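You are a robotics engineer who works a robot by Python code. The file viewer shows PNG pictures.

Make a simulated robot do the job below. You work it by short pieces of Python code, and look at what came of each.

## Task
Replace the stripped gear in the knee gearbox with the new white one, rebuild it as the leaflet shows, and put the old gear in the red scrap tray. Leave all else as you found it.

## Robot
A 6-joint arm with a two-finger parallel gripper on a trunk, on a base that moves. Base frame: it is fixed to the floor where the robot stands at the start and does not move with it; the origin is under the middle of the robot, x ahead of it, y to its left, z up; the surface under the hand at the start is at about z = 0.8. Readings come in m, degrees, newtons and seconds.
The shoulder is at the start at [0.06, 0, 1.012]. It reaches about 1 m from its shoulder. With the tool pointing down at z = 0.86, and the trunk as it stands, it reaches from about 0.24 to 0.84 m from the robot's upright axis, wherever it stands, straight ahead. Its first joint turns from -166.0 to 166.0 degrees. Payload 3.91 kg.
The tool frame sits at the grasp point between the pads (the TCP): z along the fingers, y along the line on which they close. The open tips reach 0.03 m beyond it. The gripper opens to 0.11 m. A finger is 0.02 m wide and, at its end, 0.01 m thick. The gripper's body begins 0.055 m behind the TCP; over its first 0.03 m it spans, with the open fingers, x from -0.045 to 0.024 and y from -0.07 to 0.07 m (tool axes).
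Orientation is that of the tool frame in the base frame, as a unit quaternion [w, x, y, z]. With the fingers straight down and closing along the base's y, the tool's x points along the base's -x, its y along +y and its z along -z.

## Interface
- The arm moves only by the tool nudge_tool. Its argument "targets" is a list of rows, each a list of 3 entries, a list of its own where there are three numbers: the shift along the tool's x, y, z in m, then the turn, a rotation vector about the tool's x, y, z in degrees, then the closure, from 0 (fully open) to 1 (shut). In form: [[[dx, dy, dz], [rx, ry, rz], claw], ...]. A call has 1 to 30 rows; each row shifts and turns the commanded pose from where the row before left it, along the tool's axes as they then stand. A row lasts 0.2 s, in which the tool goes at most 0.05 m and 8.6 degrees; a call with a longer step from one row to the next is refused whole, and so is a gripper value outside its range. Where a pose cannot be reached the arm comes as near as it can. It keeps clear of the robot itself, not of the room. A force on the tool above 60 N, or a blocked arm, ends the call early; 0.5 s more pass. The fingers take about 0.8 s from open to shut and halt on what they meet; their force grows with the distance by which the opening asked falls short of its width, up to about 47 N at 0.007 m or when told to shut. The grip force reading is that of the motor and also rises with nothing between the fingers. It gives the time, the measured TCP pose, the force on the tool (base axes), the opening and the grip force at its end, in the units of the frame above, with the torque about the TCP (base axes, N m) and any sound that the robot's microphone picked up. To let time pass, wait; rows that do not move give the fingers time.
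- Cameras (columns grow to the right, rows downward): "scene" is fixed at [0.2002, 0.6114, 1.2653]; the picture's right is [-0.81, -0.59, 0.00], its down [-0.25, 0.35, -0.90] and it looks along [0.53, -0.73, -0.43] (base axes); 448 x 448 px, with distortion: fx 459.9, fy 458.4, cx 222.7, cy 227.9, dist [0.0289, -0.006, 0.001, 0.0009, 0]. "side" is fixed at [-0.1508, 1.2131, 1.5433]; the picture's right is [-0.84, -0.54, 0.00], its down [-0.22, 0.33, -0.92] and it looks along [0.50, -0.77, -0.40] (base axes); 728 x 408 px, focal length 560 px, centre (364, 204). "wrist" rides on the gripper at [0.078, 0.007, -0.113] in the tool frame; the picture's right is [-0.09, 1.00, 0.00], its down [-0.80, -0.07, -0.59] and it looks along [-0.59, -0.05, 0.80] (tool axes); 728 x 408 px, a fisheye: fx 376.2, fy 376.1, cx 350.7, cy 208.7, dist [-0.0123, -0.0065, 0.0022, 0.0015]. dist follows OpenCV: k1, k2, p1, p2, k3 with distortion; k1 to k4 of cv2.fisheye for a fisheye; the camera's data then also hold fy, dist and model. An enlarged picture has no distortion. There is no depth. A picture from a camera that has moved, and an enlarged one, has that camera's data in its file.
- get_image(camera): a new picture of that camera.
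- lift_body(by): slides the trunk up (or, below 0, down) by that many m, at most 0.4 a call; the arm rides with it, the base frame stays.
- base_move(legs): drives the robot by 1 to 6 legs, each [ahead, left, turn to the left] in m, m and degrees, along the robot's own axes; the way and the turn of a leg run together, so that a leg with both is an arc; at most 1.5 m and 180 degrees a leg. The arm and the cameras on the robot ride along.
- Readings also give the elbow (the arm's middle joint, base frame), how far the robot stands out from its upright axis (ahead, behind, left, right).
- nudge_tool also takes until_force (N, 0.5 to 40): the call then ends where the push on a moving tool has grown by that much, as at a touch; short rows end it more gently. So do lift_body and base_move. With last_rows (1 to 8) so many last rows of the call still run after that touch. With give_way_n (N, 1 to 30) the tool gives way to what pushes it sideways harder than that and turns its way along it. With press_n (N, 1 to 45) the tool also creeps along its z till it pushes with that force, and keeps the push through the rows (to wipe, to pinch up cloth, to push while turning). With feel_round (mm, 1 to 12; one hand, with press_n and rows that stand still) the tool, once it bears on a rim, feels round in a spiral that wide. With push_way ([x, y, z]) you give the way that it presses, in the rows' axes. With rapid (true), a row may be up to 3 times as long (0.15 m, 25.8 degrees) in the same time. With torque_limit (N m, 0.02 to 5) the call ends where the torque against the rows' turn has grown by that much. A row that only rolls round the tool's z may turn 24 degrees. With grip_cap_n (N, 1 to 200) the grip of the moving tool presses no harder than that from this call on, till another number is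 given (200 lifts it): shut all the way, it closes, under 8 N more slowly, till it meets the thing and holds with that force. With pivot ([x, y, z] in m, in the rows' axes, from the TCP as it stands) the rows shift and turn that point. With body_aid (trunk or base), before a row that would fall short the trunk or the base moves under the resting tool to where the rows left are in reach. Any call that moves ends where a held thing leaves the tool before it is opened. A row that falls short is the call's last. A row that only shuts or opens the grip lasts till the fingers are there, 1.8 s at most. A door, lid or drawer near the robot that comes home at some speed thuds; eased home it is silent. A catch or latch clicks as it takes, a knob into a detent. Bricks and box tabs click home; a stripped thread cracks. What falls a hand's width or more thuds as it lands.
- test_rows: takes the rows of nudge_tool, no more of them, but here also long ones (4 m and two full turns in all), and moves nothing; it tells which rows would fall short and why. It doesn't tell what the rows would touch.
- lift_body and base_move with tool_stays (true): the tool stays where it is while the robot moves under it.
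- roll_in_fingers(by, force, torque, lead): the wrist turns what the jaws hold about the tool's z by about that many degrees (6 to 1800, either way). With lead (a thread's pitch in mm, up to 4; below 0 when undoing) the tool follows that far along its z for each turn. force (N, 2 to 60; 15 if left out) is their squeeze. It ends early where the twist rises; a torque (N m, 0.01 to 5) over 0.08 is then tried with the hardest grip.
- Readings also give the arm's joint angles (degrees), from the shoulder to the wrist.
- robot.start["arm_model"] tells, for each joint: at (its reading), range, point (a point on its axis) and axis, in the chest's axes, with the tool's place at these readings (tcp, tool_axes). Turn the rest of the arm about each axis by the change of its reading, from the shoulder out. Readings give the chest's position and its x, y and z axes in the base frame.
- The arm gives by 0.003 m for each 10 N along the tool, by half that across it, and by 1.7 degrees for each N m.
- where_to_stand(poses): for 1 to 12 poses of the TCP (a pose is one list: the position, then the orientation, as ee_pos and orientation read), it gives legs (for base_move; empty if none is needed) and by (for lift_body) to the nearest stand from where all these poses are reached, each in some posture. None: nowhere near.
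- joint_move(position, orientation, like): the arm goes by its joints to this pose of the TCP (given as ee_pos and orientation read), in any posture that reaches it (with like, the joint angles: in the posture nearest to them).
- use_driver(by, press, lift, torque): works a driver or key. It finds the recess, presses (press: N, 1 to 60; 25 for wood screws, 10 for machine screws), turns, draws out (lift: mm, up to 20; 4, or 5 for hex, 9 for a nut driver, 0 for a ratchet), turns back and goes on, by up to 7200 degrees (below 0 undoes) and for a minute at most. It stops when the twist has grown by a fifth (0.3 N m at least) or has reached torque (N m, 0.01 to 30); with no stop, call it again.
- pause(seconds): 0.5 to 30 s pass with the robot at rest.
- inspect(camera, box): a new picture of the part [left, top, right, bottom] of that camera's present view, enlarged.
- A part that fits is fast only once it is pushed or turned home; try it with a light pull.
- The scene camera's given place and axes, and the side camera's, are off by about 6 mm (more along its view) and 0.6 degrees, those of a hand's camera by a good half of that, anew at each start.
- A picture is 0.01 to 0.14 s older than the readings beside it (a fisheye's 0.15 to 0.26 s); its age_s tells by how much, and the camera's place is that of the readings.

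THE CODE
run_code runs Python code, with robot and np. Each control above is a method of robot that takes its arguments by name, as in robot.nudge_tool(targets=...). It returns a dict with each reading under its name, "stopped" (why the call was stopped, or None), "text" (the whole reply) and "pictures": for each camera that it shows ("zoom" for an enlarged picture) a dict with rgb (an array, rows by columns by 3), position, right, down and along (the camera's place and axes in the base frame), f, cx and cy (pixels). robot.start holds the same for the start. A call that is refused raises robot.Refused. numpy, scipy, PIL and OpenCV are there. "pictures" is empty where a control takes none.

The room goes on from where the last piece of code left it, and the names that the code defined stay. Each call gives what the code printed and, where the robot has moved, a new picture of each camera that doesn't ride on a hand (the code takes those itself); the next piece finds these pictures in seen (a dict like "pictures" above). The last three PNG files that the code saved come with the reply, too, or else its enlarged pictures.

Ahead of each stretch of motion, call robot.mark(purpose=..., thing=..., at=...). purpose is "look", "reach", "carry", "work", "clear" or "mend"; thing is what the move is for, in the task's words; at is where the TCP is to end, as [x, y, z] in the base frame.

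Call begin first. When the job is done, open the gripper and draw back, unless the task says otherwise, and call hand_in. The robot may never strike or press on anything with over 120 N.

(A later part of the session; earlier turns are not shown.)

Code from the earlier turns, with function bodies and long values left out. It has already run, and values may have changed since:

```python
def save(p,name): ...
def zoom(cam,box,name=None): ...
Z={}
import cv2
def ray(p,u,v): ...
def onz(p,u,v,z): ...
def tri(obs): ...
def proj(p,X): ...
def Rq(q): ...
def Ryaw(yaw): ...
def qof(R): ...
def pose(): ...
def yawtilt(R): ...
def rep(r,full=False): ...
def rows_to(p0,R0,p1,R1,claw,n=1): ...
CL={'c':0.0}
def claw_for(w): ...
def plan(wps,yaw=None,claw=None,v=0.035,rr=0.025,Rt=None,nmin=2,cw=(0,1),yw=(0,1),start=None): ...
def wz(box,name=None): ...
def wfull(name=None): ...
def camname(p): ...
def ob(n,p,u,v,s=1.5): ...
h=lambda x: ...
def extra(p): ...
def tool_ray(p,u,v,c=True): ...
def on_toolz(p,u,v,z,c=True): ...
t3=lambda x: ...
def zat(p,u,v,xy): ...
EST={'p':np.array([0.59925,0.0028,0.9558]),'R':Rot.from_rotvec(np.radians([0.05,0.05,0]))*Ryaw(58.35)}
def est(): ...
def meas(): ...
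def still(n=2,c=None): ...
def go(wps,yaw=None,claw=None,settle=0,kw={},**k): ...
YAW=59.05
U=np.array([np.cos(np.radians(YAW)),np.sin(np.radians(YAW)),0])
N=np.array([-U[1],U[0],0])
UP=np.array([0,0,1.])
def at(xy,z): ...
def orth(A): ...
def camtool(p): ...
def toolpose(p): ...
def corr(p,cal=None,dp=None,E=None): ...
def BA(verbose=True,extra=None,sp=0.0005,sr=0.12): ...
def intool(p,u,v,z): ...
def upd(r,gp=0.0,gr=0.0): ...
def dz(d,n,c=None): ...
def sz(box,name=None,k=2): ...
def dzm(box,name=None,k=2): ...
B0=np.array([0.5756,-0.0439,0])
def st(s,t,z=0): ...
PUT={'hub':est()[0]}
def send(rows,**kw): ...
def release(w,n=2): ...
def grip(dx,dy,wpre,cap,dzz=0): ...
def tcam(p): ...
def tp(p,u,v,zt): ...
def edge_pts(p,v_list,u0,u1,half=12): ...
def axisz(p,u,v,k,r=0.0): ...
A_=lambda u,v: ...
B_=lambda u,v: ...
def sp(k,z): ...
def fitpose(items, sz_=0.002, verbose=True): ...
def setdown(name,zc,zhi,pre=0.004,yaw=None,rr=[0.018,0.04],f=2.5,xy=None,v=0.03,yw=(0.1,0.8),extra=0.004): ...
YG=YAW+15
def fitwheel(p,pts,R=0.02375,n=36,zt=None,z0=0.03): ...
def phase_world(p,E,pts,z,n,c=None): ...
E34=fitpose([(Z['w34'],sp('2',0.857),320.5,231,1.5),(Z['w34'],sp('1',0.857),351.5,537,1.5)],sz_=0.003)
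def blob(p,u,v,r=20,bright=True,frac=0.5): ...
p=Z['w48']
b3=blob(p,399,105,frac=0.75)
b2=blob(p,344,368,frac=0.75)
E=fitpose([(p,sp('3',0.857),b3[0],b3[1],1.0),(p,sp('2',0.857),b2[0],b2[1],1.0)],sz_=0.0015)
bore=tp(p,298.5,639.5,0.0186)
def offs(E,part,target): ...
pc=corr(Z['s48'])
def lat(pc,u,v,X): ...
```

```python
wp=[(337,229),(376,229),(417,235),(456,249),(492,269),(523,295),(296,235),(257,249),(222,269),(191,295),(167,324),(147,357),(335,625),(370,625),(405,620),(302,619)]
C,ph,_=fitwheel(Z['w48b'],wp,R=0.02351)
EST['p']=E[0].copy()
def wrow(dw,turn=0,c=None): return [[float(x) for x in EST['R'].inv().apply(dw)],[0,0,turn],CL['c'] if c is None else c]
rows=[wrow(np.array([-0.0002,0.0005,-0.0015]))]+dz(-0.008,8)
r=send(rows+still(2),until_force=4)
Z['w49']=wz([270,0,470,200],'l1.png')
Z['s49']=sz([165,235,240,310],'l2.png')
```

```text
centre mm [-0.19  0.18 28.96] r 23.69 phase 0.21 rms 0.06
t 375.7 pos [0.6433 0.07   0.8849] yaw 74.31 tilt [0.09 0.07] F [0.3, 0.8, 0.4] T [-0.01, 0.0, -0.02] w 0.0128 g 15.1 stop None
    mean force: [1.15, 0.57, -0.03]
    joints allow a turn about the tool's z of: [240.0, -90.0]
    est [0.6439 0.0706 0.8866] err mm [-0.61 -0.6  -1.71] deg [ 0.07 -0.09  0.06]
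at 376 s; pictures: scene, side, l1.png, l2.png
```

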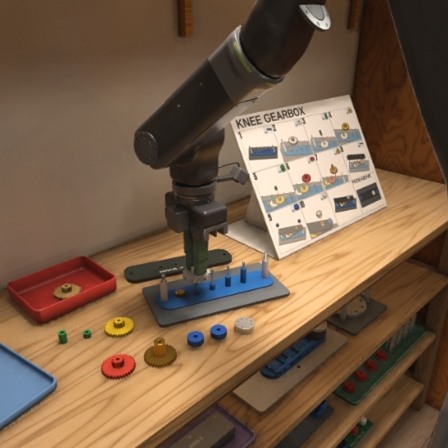

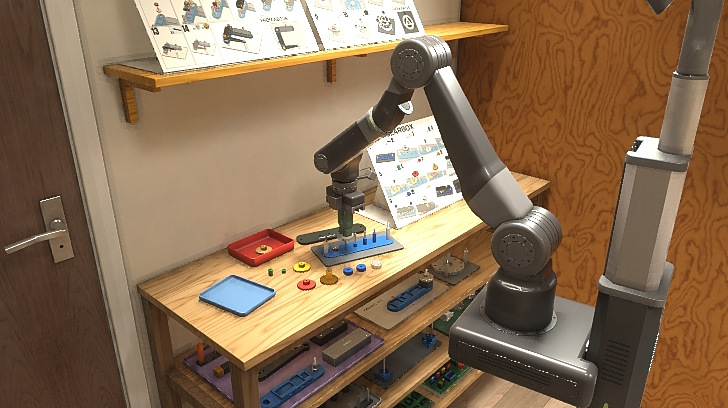

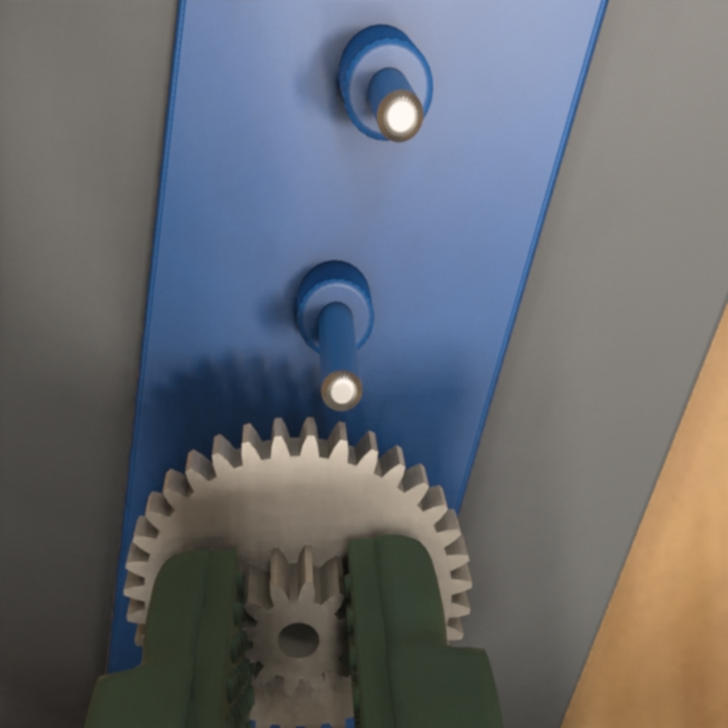

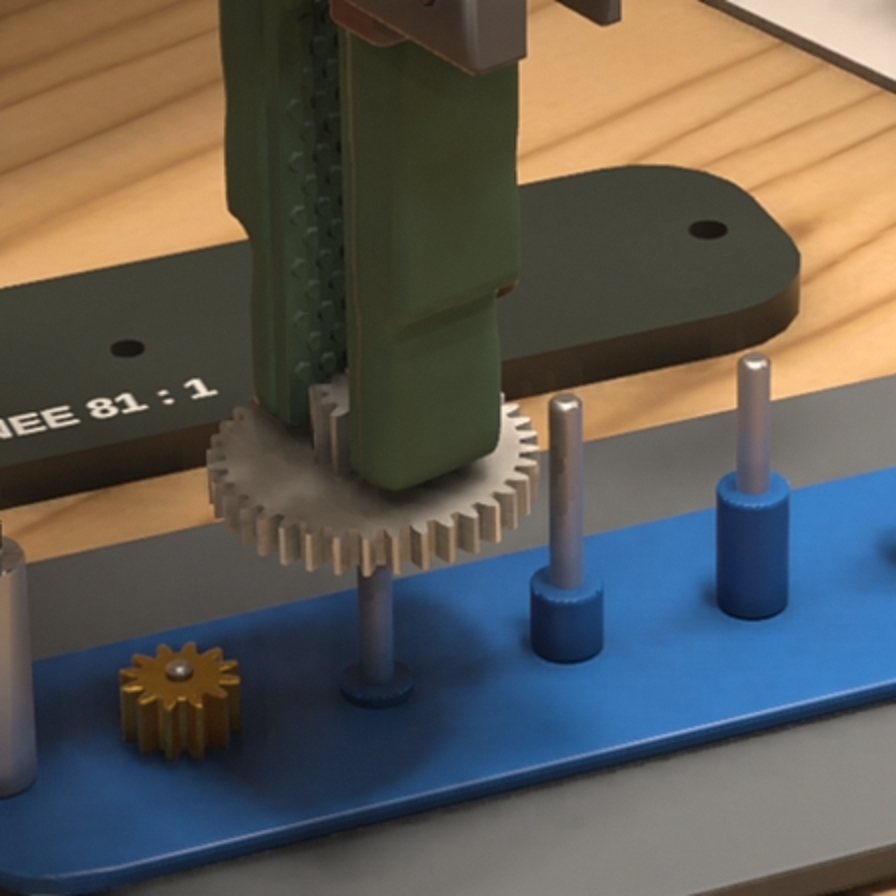

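```python
p=Z['w49']
b3=blob(p,400,116,frac=0.75);b2=blob(p,342,390,frac=0.75);print(b3,b2)
E=fitpose([(p,sp('3',0.857),b3[0],b3[1],1.0),(p,sp('2',0.857),b2[0],b2[1],1.0)],sz_=0.0015)
offs(E,np.array([-0.0002,0.0001,0.029]),sp('1',0.857))
def autophase(p,cam,c,z,n,r,a0,a1):
    # phase of n teeth from the brightness round a circle of radius r, between angles a0 and a1 (deg, in the cam's frame)
    a=np.radians(np.linspace(a0,a1,400,endpoint=False));X=np.c_[c[0]+r*np.cos(a),c[1]+r*np.sin(a),np.full(len(a),z)]
    uv=proj(cam,X).astype(np.float32)
    g=cv2.remap(p['rgb'].astype(np.float32),uv[:,:1].copy(),uv[:,1:].copy(),cv2.INTER_LINEAR)[:,0].sum(1)
    g=g-np.polyval(np.polyfit(a,g,2),a);m=np.mean(g*np.exp(1j*n*a));return np.degrees(np.angle(m))/n,abs(m)
for k in ('w48','w49'):
    print(k,[autophase(Z[k],tcam(Z[k]),[-0.0002,0.0001],0.029,36,r_,-30,30) for r_ in (0.022,0.0228)])
mp=phase_world(Z['s47'],None,[(h(u),h(v)) for u,v in [(365,289),(443,283),(520,299),(566,335),(572,378),(535,421),(466,447),(388,453),(312,437),(266,402),(259,358),(295,318)]],0.8255,12)
print(yawtilt(E[1])[0])
```

```text
(401.0276073619632, 115.67944785276073, 652) (342.6304347826087, 389.94347826086954, 460)
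fit s 133.09 t 0.39 z 886.88 yaw 74.51 tilt [0.08 0.02] res [-0.1 -0.2  0.1  0.3] sd z 0.65
target - part, tool axes (mm) [-0.66 -0.3   0.88]
w48 [(np.float64(-0.009313691333033738), np.float64(106.49676936940502)), (np.float64(0.09852782988531401), np.float64(105.52259418108778))]
w49 [(np.float64(-1.6977055215358101), np.float64(102.20501457981936)), (np.float64(-1.5922761155734992), np.float64(103.21923848616788))]
centre s,t 164.55 0.82 r 0.00863 phase to U 0.13 coh 0.98
74.51326157034815
at 376 s; pictures: none, as the robot has not moved
```

```python
EST['p']=E[0].copy()
rows=[[[-0.0001,0,0.0046],[0,0,0.42],1.0]]*5+dz(-0.015,15)
r=send(rows,until_force=4.5)
r=send(still(2))
Z['w50']=wz([270,60,440,230],'l1.png')
Z['s50']=sz([165,245,230,310],'l2.png')
print(autophase(Z['w50'],tcam(Z['w50']),[-0.0002,0.0001],0.029,36,0.0225,-30,30))
```

```text
t 379.6 pos [0.6436 0.0696 0.8529] yaw 72.27 tilt [0. 0.] F [-0.5, -1.9, -0.2] T [-0.04, 0.04, -0.04] w 0.0127 g 14.3 stop stopped in row 17: the force on the tool changed by as much as was asked; the commanded pose now lies on the row's line, as far along as the tool got
    joints allow a turn about the tool's z of: [240.0, -100.0]
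    stopped in row 17: the force on the tool changed by as much as was asked; the commanded pose now lies on the row's line, as far along as the tool got
    est [0.6439 0.0709 0.8529] err mm [-0.25 -1.32  0.  ] deg [0.   0.   0.12]
t 380.0 pos [0.6436 0.0696 0.853 ] yaw 72.27 tilt [0. 0.] F [-1.2, -2.7, -1.0] T [-0.06, 0.01, 0.03] w 0.0127 g 14.7 stop None
    mean force: [-0.94, -2.18, -0.77]
    joints allow a turn about the tool's z of: [240.0, -100.0]
    est [0.6439 0.0709 0.8529] err mm [-0.25 -1.32  0.1 ] deg [0.   0.   0.12]
(np.float64(-4.685541779247825), np.float64(85.99344835836087))
at 380 s; pictures: scene, side, l1.png, l2.png
```

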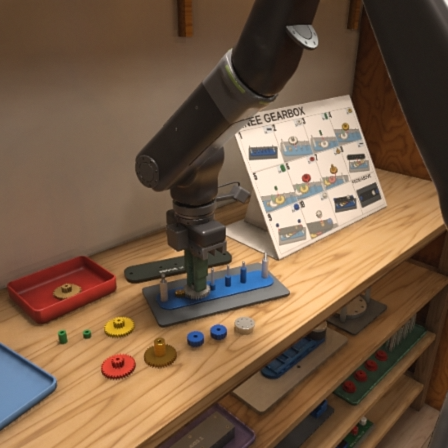

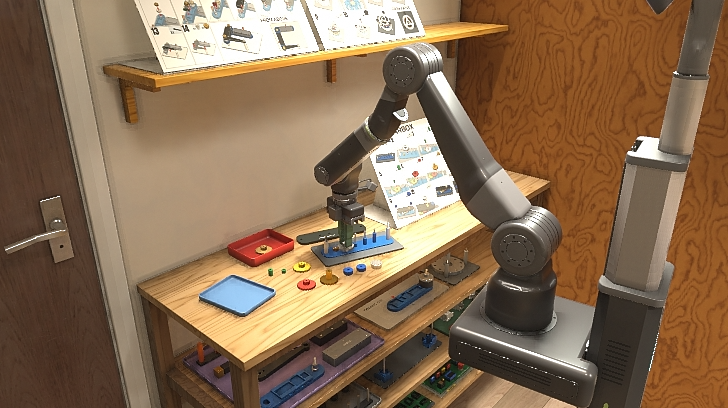

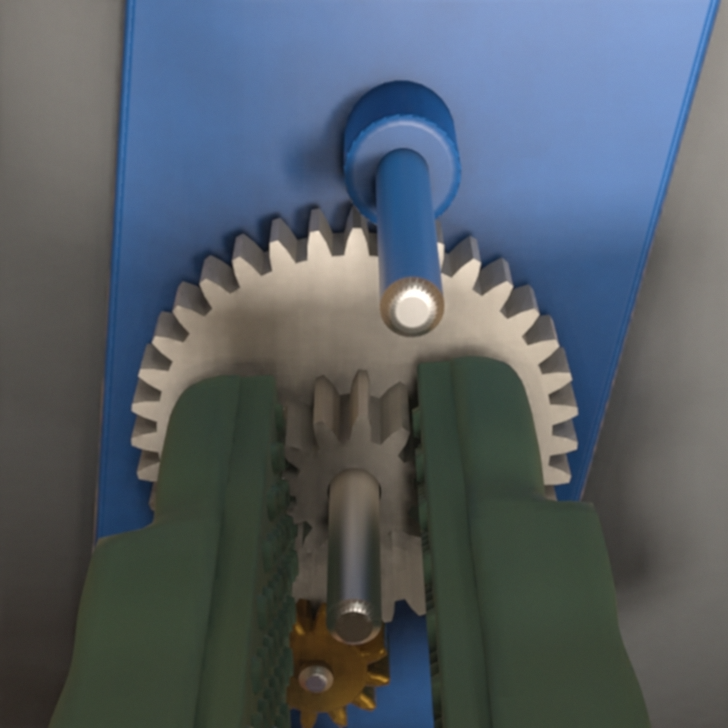

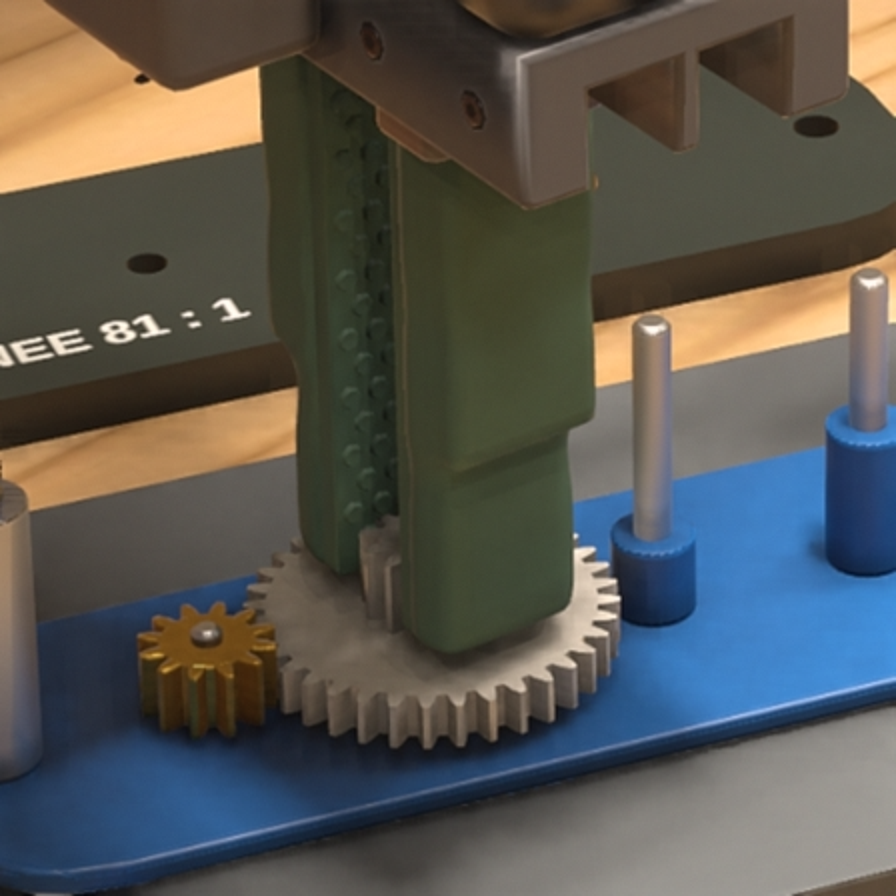

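```python
robot.mark(purpose='clear',thing='new white gear',at=list(sp('1',0.90)))
r=send(release(0.030,1)+still(2,claw_for(0.030)))
Z['w51']=wz([270,60,440,230],'l1.png')
Z['w51b']=wz([315,180,385,250],'l3.png')
Z['s51']=sz([170,278,205,313],'l2.png')
print(autophase(Z['w51'],tcam(Z['w51']),[-0.0002,0.0001],0.029,36,0.0225,-50,-10))
```

```text
t 381.2 pos [0.644  0.0698 0.8525] yaw 72.27 tilt [0. 0.] F [-0.7, 0.6, -0.3] T [-0.03, 0.0, -0.02] w 0.0299 g 0.1 stop None
    mean force: [-0.1, -0.44, 0.03]
    joints allow a turn about the tool's z of: [240.0, -100.0]
    est [0.6439 0.0709 0.8529] err mm [ 0.15 -1.12 -0.4 ] deg [0.   0.   0.12]
(np.float64(-3.548270842426931), np.float64(78.92645493282637))
at 381 s; pictures: scene, side, l1.png, l3.png, l2.png
```

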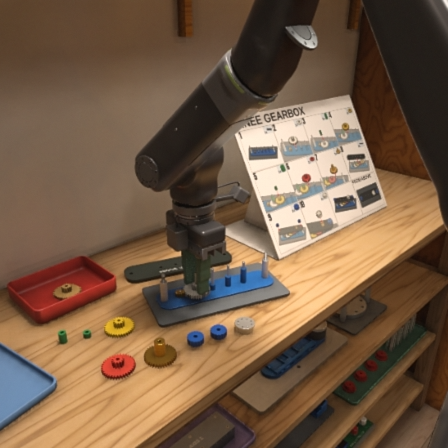

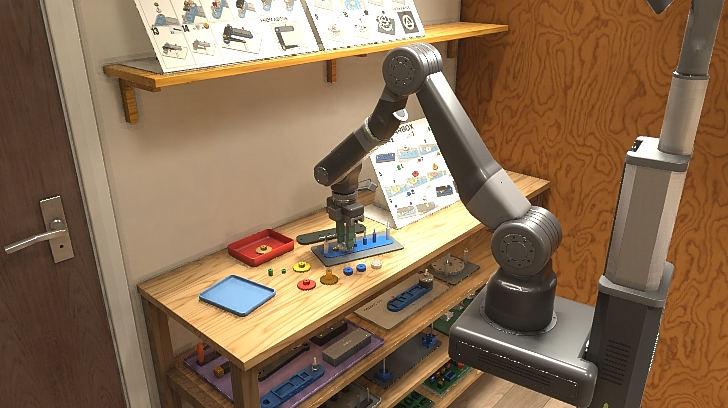

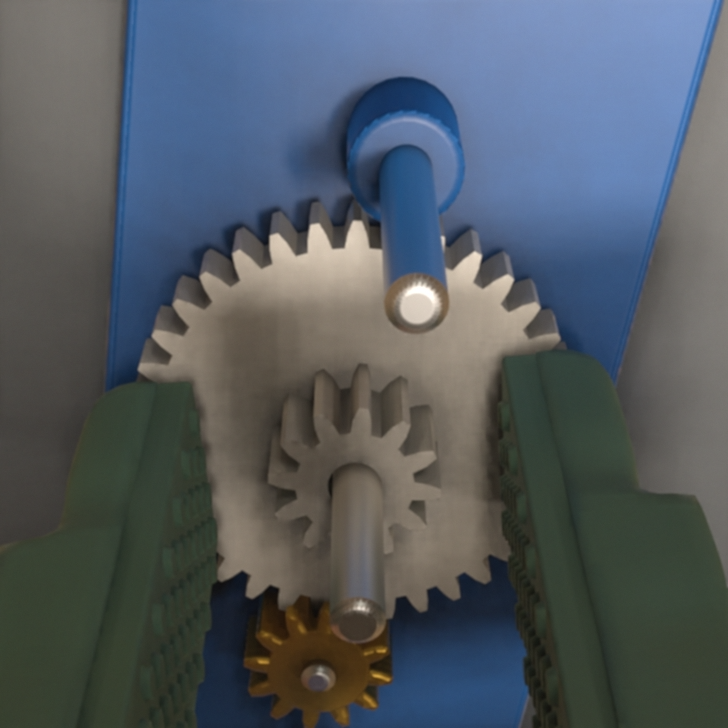

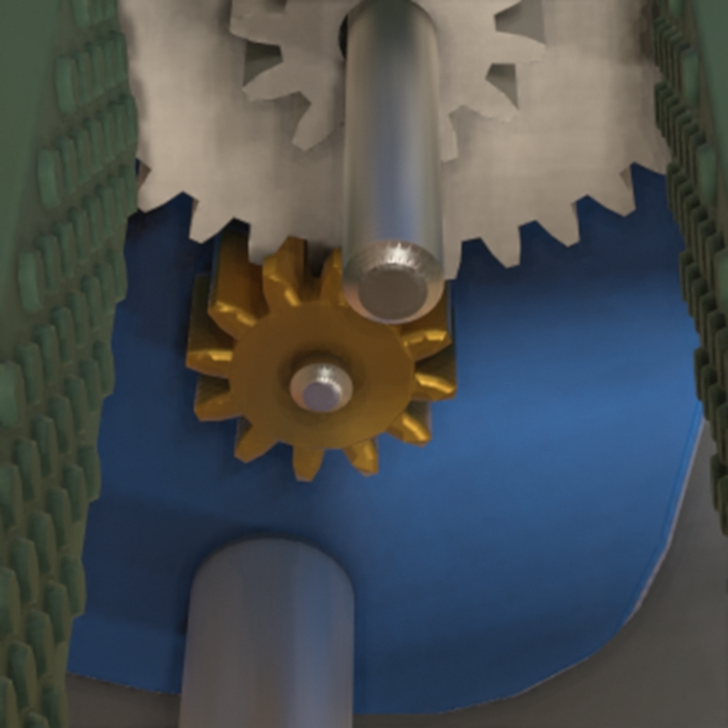

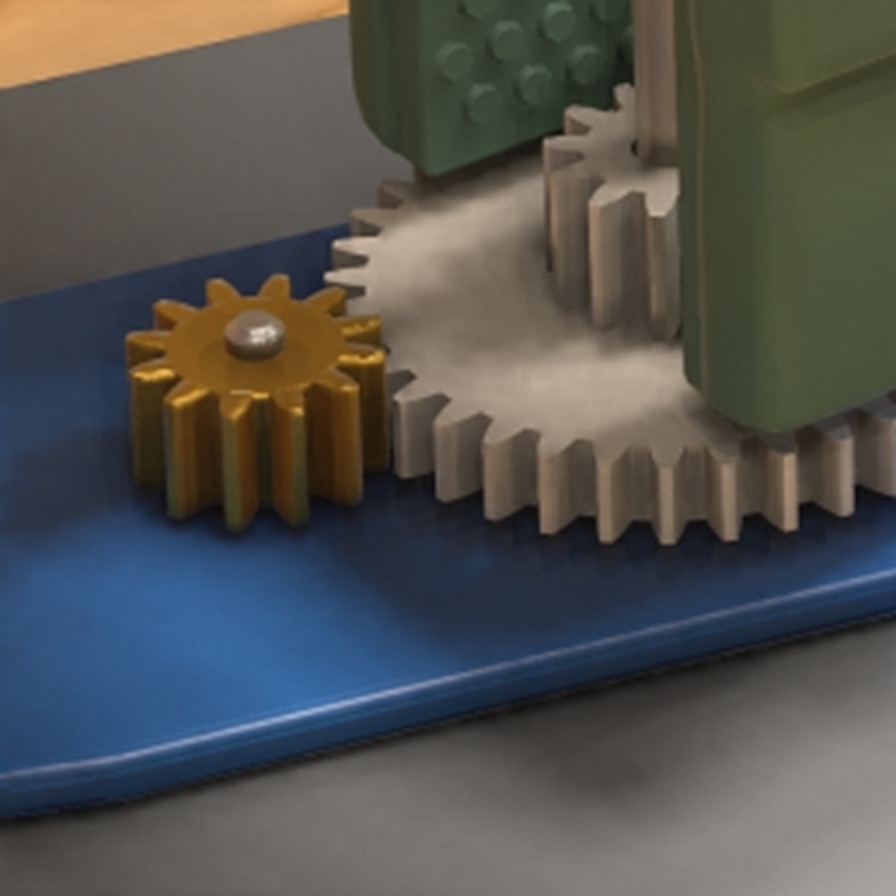

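```python
def fetch(name,yaw,w,zhi=0.912,dzp=0.0005,rr=[0.018,0.03],png='l1.png',box=[270,60,440,230],cw=(0.2,0.6)):
    T=PUT[name]+dzp*UP
    r=go([at(est()[0],zhi),at(T,zhi),T],rr=rr,v=0.03,settle=3,yaw=yaw,claw=claw_for(w),yw=(0.2,0.7),cw=cw)
    return wz(box,png)
robot.mark(purpose='reach',thing='long green spacer',at=list(PUT['ls']))
Z['w52']=fetch('ls',YAW,0.030)
Z['s52']=sz([165,245,230,310],'l2.png')
```

```text
t 385.1 pos [0.7344 0.2795 0.8361] yaw 59.33 tilt [0. 0.] F [0.6, -0.7, -0.6] T [-0.02, 0.02, 0.0] w 0.0299 g 0.0 stop None
    mean force: [0.08, 0.0, -0.01]
    joints allow a turn about the tool's z of: [210.0, -130.0]
    est [0.735  0.2803 0.8356] err mm [-0.62 -0.77  0.5 ] deg [-0.   -0.    0.28]
at 385 s; pictures: scene, side, l1.png, l2.png
```

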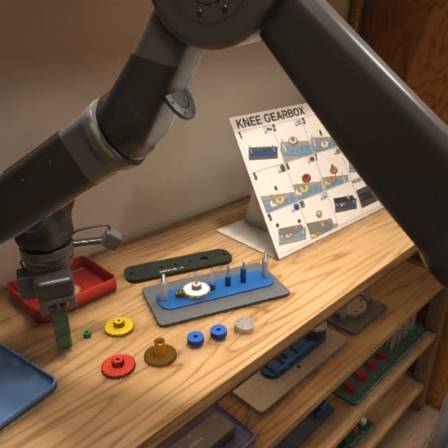

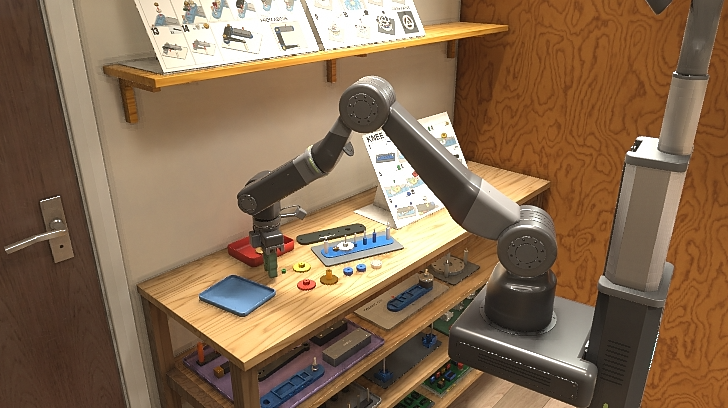

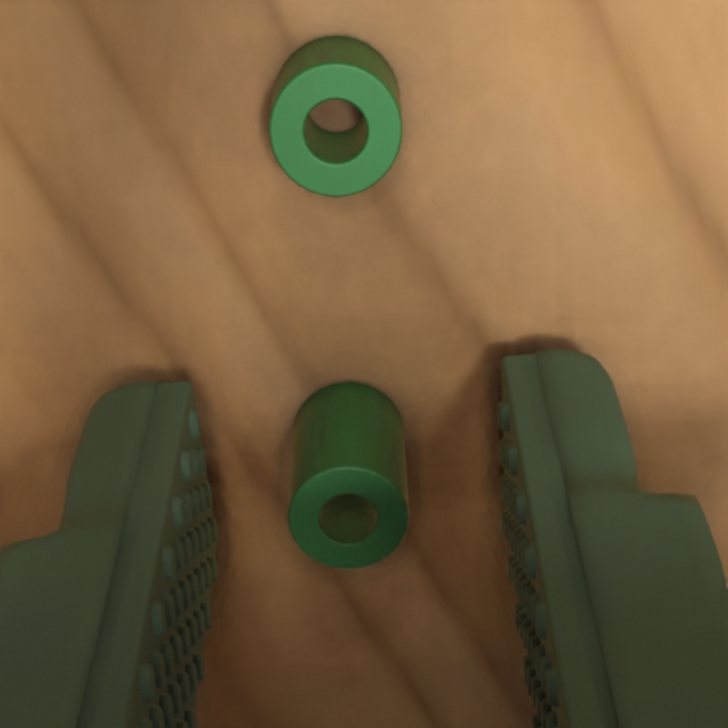

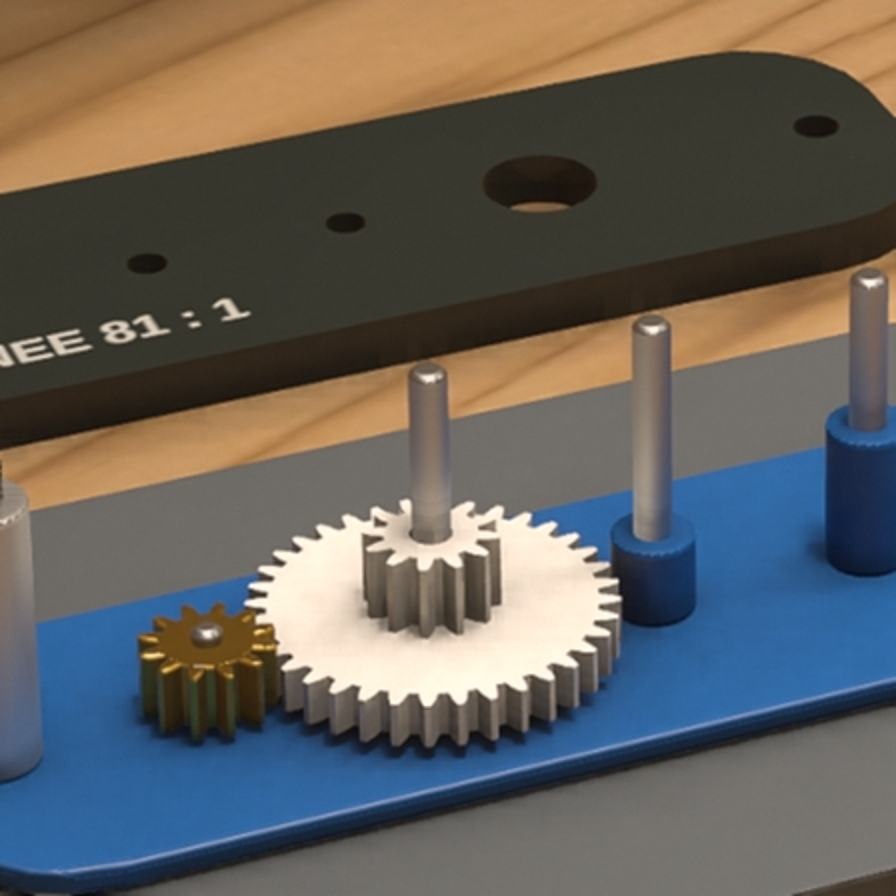

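```python
r=grip(0.0,-0.0005,0.018,12)
Z['w53']=wz([270,60,440,230])
robot.mark(purpose='carry',thing='long green spacer',at=list(sp('1',0.8655)))
r=go([at(est()[0],0.915),sp('1',0.915),sp('1',0.8925)],rr=[0.035,0.012],v=0.03,settle=3,yaw=YAW)
Z['w54']=wz([250,0,450,200],'l1.png')
Z['w54b']=wz([310,120,400,210],'l2.png')
print(proj(corr(Z['w54'],E=est()),[sp('3',0.857),sp('2',0.857),sp('1',0.857)]))
```

```text
t 387.3 pos [0.7355 0.2799 0.8372] yaw 58.82 tilt [-0.16  0.04] F [-1.1, 0.2, 2.7] T [0.0, -0.01, 0.02] w 0.0109 g 16.4 stop None
    mean force: [-0.08, 0.2, 1.04]
    joints allow a turn about the tool's z of: [210.0, -130.0]
    est [0.7354 0.28   0.8356] err mm [ 0.06 -0.11  1.6 ] deg [ 0.04  0.16 -0.23]
t 391.0 pos [0.6441 0.0689 0.8914] yaw 58.82 tilt [-0.16  0.04] F [-0.1, 0.0, 0.2] T [0.0, -0.03, 0.01] w 0.0109 g 16.0 stop None
    mean force: [-0.38, 0.11, 0.03]
    joints allow a turn about the tool's z of: [230.0, -110.0]
    est [0.6442 0.0712 0.8925] err mm [-0.07 -2.33 -1.1 ] deg [ 0.04  0.16 -0.23]
[[327.0015  82.5844]
 [353.3987 360.0603]
 [374.0363 576.9936]]
at 391 s; pictures: scene, side, l1.png, l2.png
```

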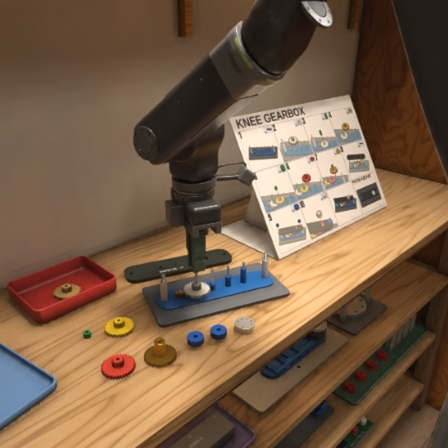

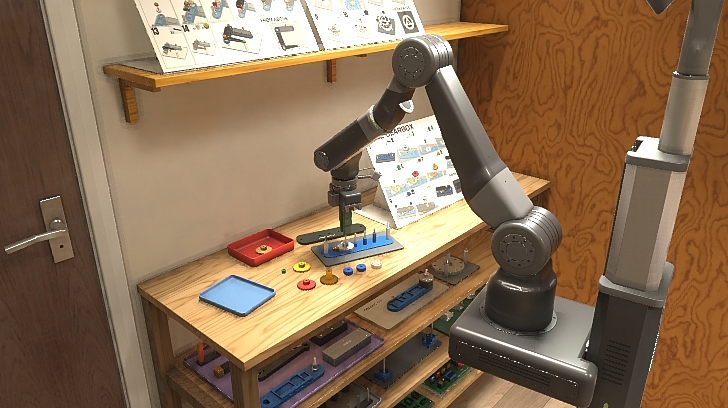

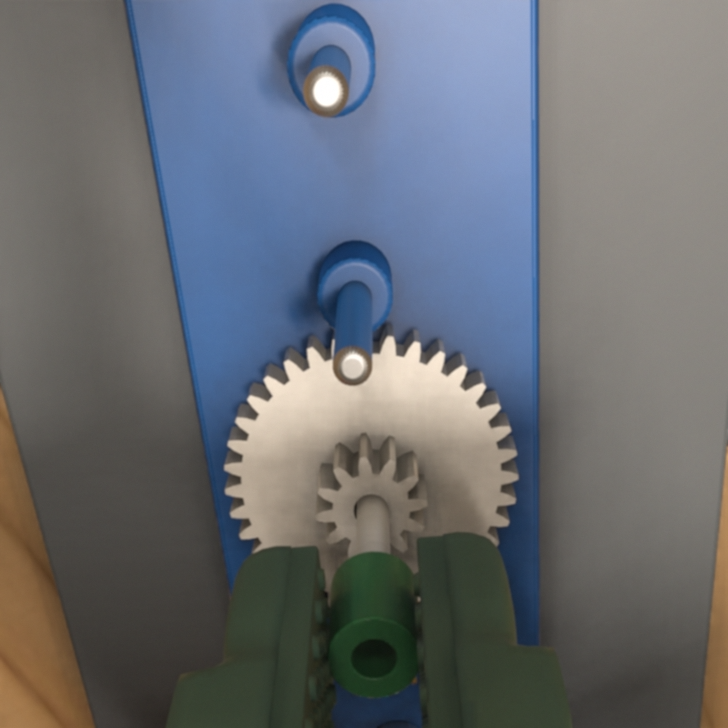

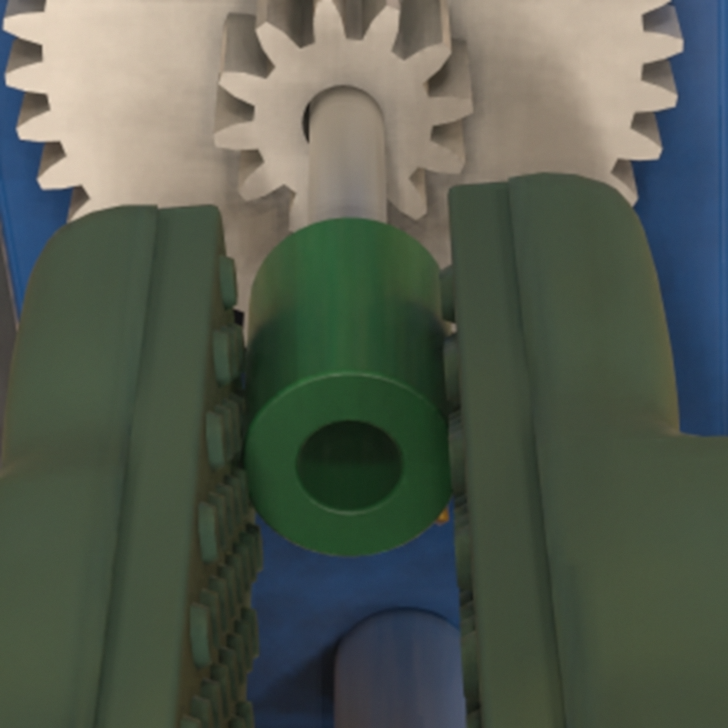

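```python
p=Z['w54']
b3=blob(p,326,90,frac=0.75);b2=(352.5,365.5);print(b3)
E=fitpose([(p,sp('3',0.857),b3[0],b3[1],1.0),(p,sp('2',0.857),b2[0],b2[1],1.0),(p,sp('1',0.8335),372,511,2.5)],sz_=0.0015)
q=Z['w54b']
for zt in (0.014,0.015,0.016):
    c=tp(q,349.5,466,zt);near=tp(q,346,218,zt+0.0179);print(zt,c*1000,'dia',np.linalg.norm(tp(q,247,468,zt)-tp(q,451,462,zt))*1000,'bottom centre x',near[0]*1000-5.78)
for zt in (0.013,0.014,0.015):
    q=Z['w37'];print('before',tp(q,353.5,520,zt)*1000,'dia',np.linalg.norm(tp(q,294,522,zt)-tp(q,413,518,zt))*1000,tp(q,352,380,zt+0.0179)[0]*1000-5.78)
d=offs(E,tp(Z['w54b'],349.5,466,0.0153),sp('1',0.857))
```

```text
(326.4262023217247, 90.60530679933665, 603)
fit s 133.32 t 0.45 z 892.54 yaw 59.05 tilt [-0.2   0.01] res [-0.2 -0.2  0.1  0.5  0.2 -0.4] sd z 0.62
0.014 [-0.013  -0.0428 14.    ] dia 10.919979706618715 bottom centre x -0.14274342515434935
0.015 [-0.6302 -0.0922 15.    ] dia 11.008057429638646 bottom centre x -0.6422276882043985
0.016 [-1.2473 -0.1416 16.    ] dia 11.096135152658578 bottom centre x -1.1417119512544325
before [ 0.4013 -0.1162 13.    ] dia 11.504597767660234 0.5605233705001869
before [-0.2175 -0.1666 14.    ] dia 11.59814539919992 0.06248559262257025
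before [-0.8363 -0.217  15.    ] dia 11.691693030739604 -0.4355521852550597
target - part, tool axes (mm) [ 0.07 -0.06 20.24]
at 391 s; pictures: none, as the robot has not moved
```

```python
EST['p']=E[0].copy()
rows=dz(-0.007,7)+dz(-0.015,4)+dz(-0.007,7)
r=send(rows,until_force=3.5)
r=send(still(2))
Z['w55']=wz([270,60,440,230],'l1.png')
```

```text
t 392.2 pos [0.6444 0.0699 0.8899] yaw 58.82 tilt [-0.16  0.04] F [-0.6, -0.6, 1.0] T [-0.03, 0.04, 0.02] w 0.0109 g 15.9 stop stopped in row 4: the force on the tool changed by as much as was asked; the commanded pose now lies on the row's line, as far along as the tool got
    joints allow a turn about the tool's z of: [230.0, -110.0]
    stopped in row 4: the force on the tool changed by as much as was asked; the commanded pose now lies on the row's line, as far along as the tool got
    est [0.6438 0.0707 0.8899] err mm [ 0.63 -0.77  0.  ] deg [ 0.04  0.16 -0.23]
t 392.7 pos [0.6439 0.07   0.8901] yaw 58.82 tilt [-0.16  0.04] F [0.2, 0.1, -0.3] T [-0.01, 0.01, 0.04] w 0.0109 g 15.6 stop None
    mean force: [0.0, -0.34, 0.14]
    joints allow a turn about the tool's z of: [230.0, -110.0]
    est [0.6438 0.0707 0.8899] err mm [ 0.13 -0.67  0.2 ] deg [ 0.04  0.16 -0.23]
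at 393 s; pictures: scene, side, l1.png
```

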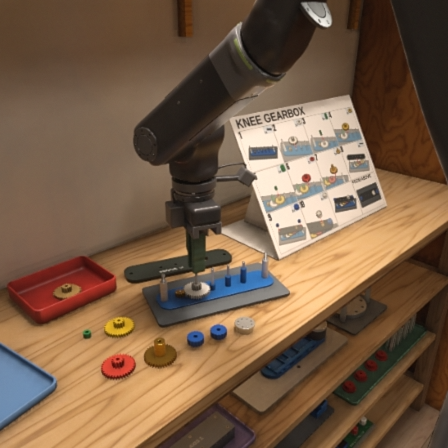

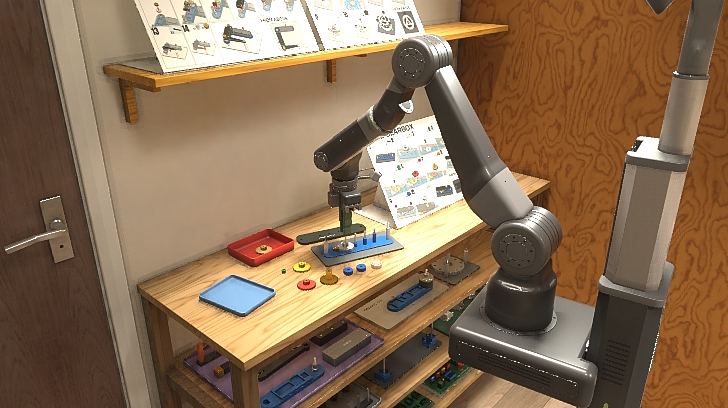

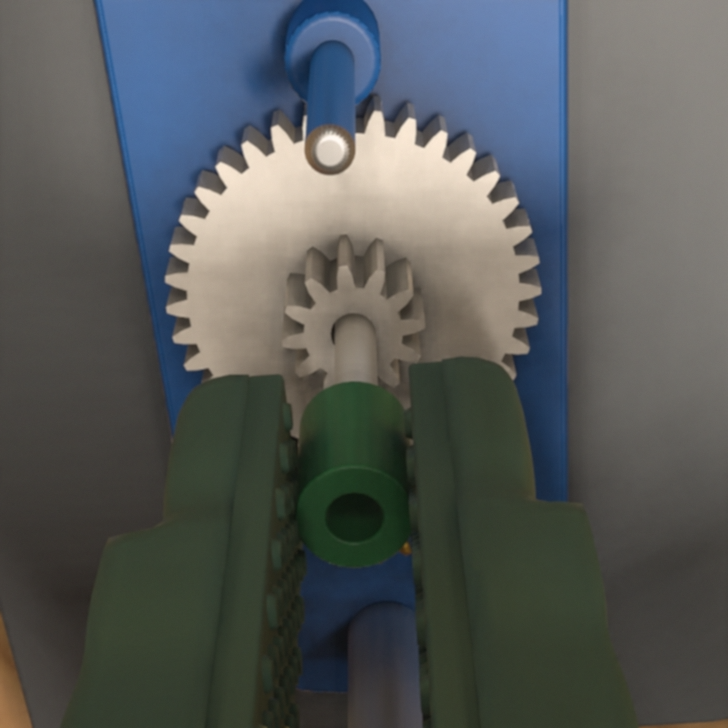

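```python
Z['w56']=wz([250,0,450,200],'l1.png')
Z['w56b']=wz([320,115,390,185],'l2.png')
Z['s56']=sz([180,252,215,287],'l3.png')
p=Z['w56']
print(proj(corr(p,E=est()),[sp('3',0.857),sp('2',0.857),sp('1',0.857)]))
```

```text
[[326.4813  93.1834]
 [353.2536 372.6113]
 [374.1233 590.4325]]
at 393 s; pictures: l1.png, l2.png, l3.png
```

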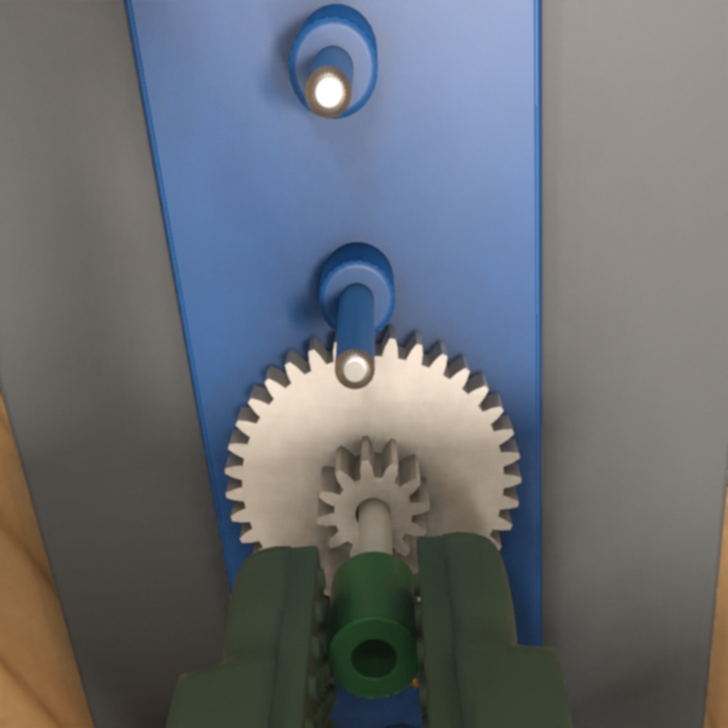

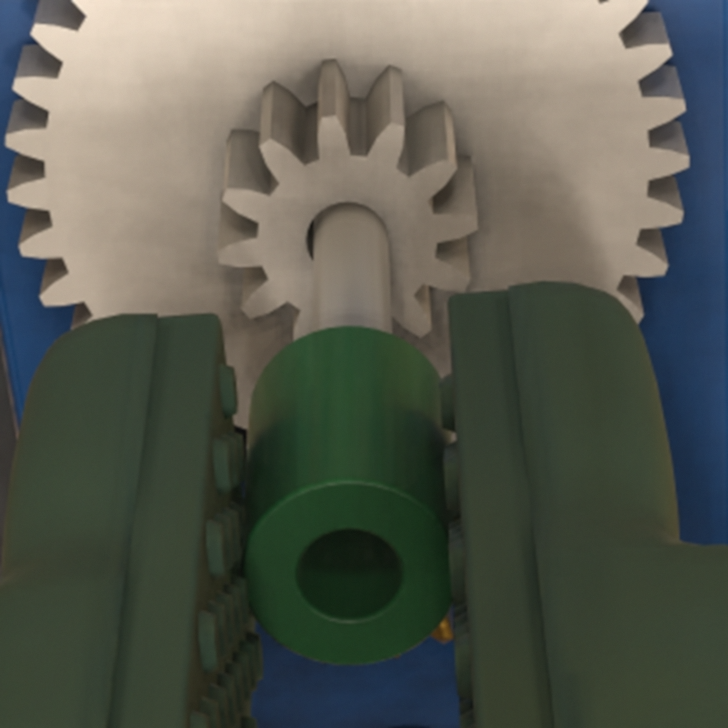

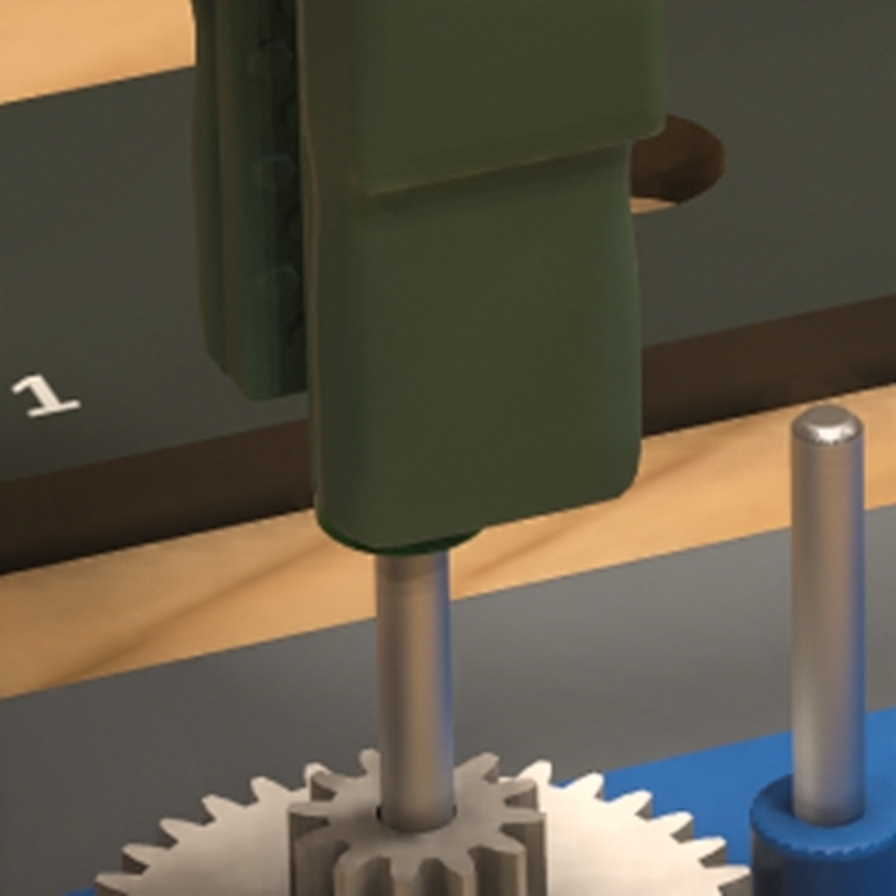

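```python
rows=[wrow(-0.00075*U+0.00035*N+0.0003*UP)]+still(1)+dz(-0.005,5)
r=send(rows+still(2),until_force=5)
Z['s57']=sz([180,252,215,287],'l3.png')
Z['w57b']=wz([320,115,390,185],'l2.png')
```

```text
t 394.7 pos [0.6427 0.0693 0.8846] yaw 58.82 tilt [0. 0.] F [2.4, 0.1, 0.6] T [-0.02, -0.03, -0.03] w 0.0109 g 16.4 stop None
    mean force: [1.48, -0.82, 0.7]
    joints allow a turn about the tool's z of: [230.0, -110.0]
    est [0.6431 0.0702 0.8852] err mm [-0.39 -0.91 -0.6 ] deg [-0.    0.   -0.23]
at 395 s; pictures: scene, side, l3.png, l2.png
```

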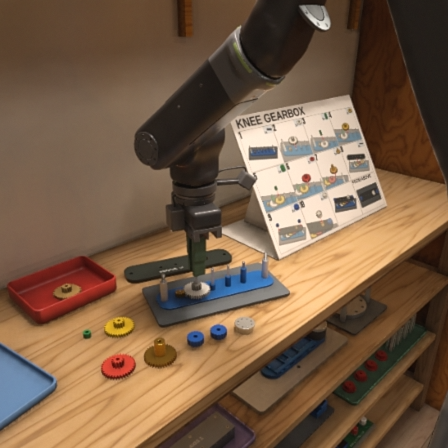

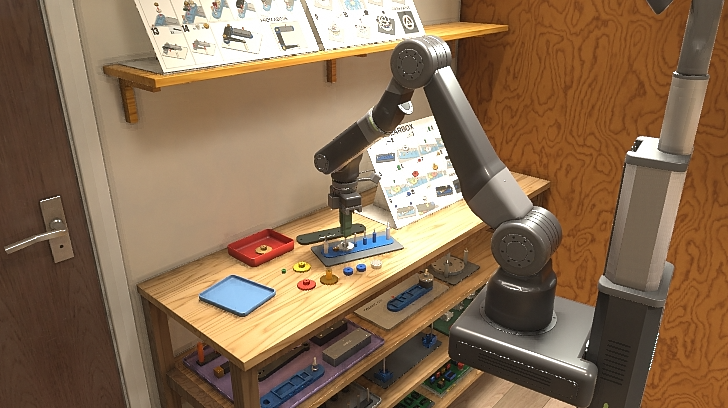

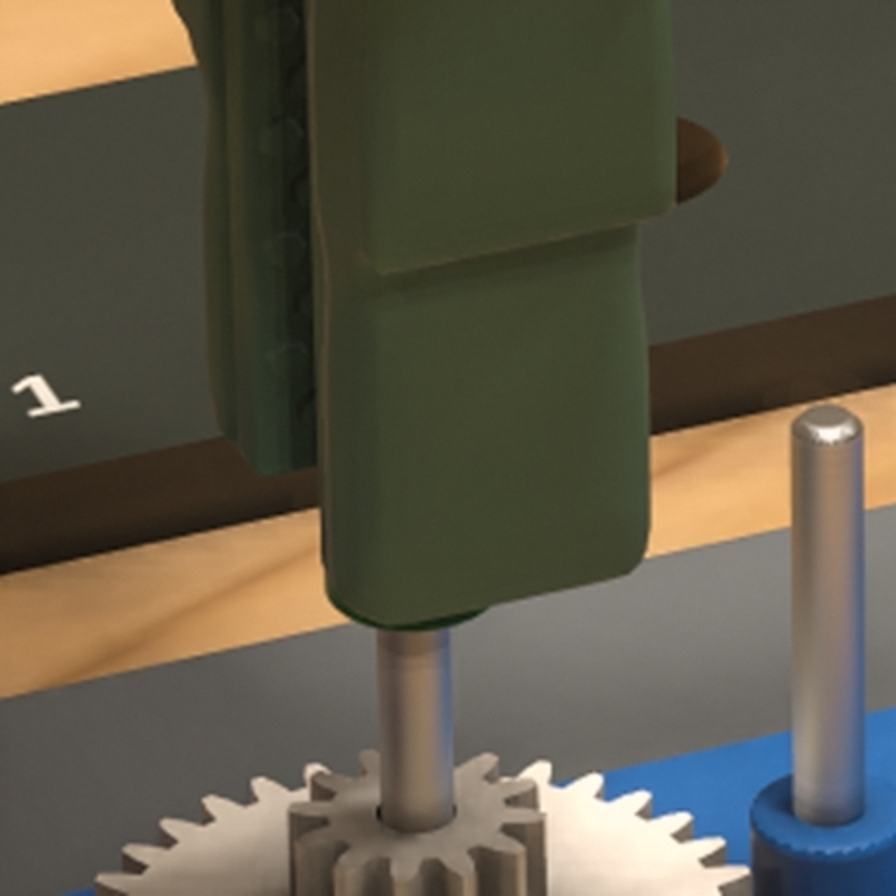

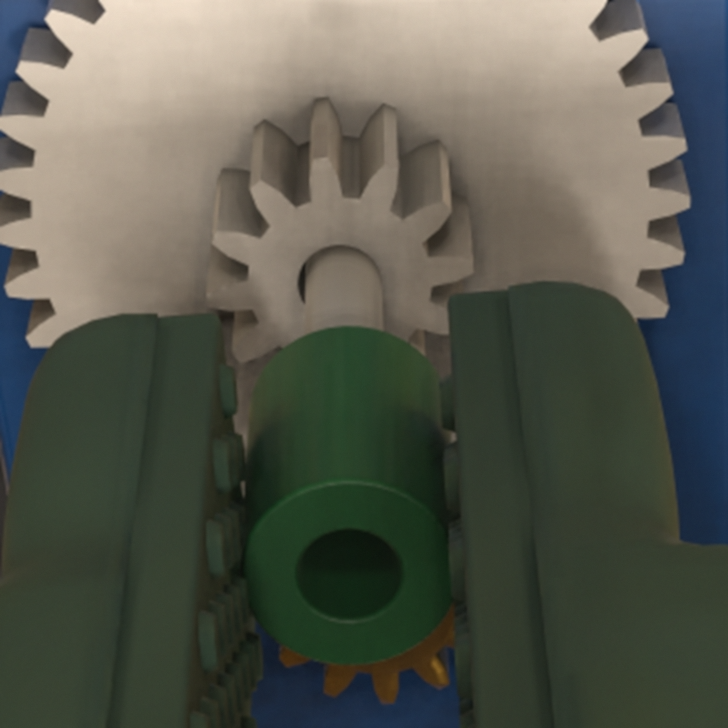

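```python
rows=[wrow(-0.0002*N-0.0035*UP)]+dz(-0.0105,3)+dz(-0.008,8)
r=send(rows,until_force=4.5)
Z['w58']=wz([270,60,440,230],'l2.png')
p=Z['w56'];b3=blob(p,328,91,frac=0.75)
E56=fitpose([(p,sp('3',0.857),b3[0],b3[1],1.0),(p,sp('2',0.857),354.5,369,1.0)],sz_=0.0015)
offs(E56,tp(Z['w56b'],349.5,574,0.0153),sp('1',0.857))
PH1=phase_world(Z['w56b'],E56,[(331,117),(397,124),(455,163),(425,333),(243,312),(219,257),(222,195),(263,141)],0.8335,12)
assert r['stopped'] and abs(est()[0][2]-0.8667)<0.0025
robot.mark(purpose='clear',thing='long green spacer',at=list(sp('1',0.90)))
r=send(release(0.028,1))
robot.mark(purpose='reach',thing='yellow gear',at=list(PUT['yel']))
Z['w59']=fetch('yel',YG,0.030,rr=[0.015,0.03])
Z['s59']=sz([165,245,230,310],'l3.png')
```

```text
t 397.7 pos [0.6436 0.0691 0.8661] yaw 58.82 tilt [-0.16  0.04] F [-1.0, -0.8, -0.4] T [-0.02, 0.01, -0.01] w 0.0109 g 16.0 stop stopped in row 12: the force on the tool changed by as much as was asked; the commanded pose now lies on the row's line, as far along as the tool got
    joints allow a turn about the tool's z of: [230.0, -110.0]
    stopped in row 12: the force on the tool changed by as much as was asked; the commanded pose now lies on the row's line, as far along as the tool got
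    est [0.6433 0.0701 0.8661] err mm [ 0.34 -1.    0.  ] deg [ 0.04  0.16 -0.23]
fit s 133.31 t 0.21 z 891.13 yaw 59.09 tilt [-0.13  0.07] res [-0.2 -0.1  0.3  0.2] sd z 0.67
target - part, tool axes (mm) [ 0.09  0.2  18.83]
centre s,t 134.15 0.21 r 0.00875 phase to U 2.90 coh 0.99
t 398.4 pos [0.6431 0.069  0.8658] yaw 58.82 tilt [-0.16  0.04] F [-0.1, 0.6, 0.2] T [0.01, 0.0, 0.02] w 0.0279 g 0.1 stop None
    mean force: [-0.1, -0.12, 0.18]
    joints allow a turn about the tool's z of: [230.0, -110.0]
    est [0.6433 0.0701 0.8661] err mm [-0.16 -1.1  -0.3 ] deg [ 0.04  0.16 -0.23]
t 402.0 pos [0.6911 0.2079 0.8371] yaw 73.83 tilt [ 0.21 -0.27] F [0.4, 1.1, -1.3] T [-0.02, -0.01, -0.02] w 0.0352 g 0.1 stop None
    mean force: [0.2, -0.04, 0.04]
    joints allow a turn about the tool's z of: [230.0, -110.0]
    est [0.6913 0.2074 0.8384] err mm [-0.2   0.53 -1.35] deg [-0.27 -0.21 -0.22]
at 402 s; pictures: scene, side, l2.png, l1.png, l3.png
```

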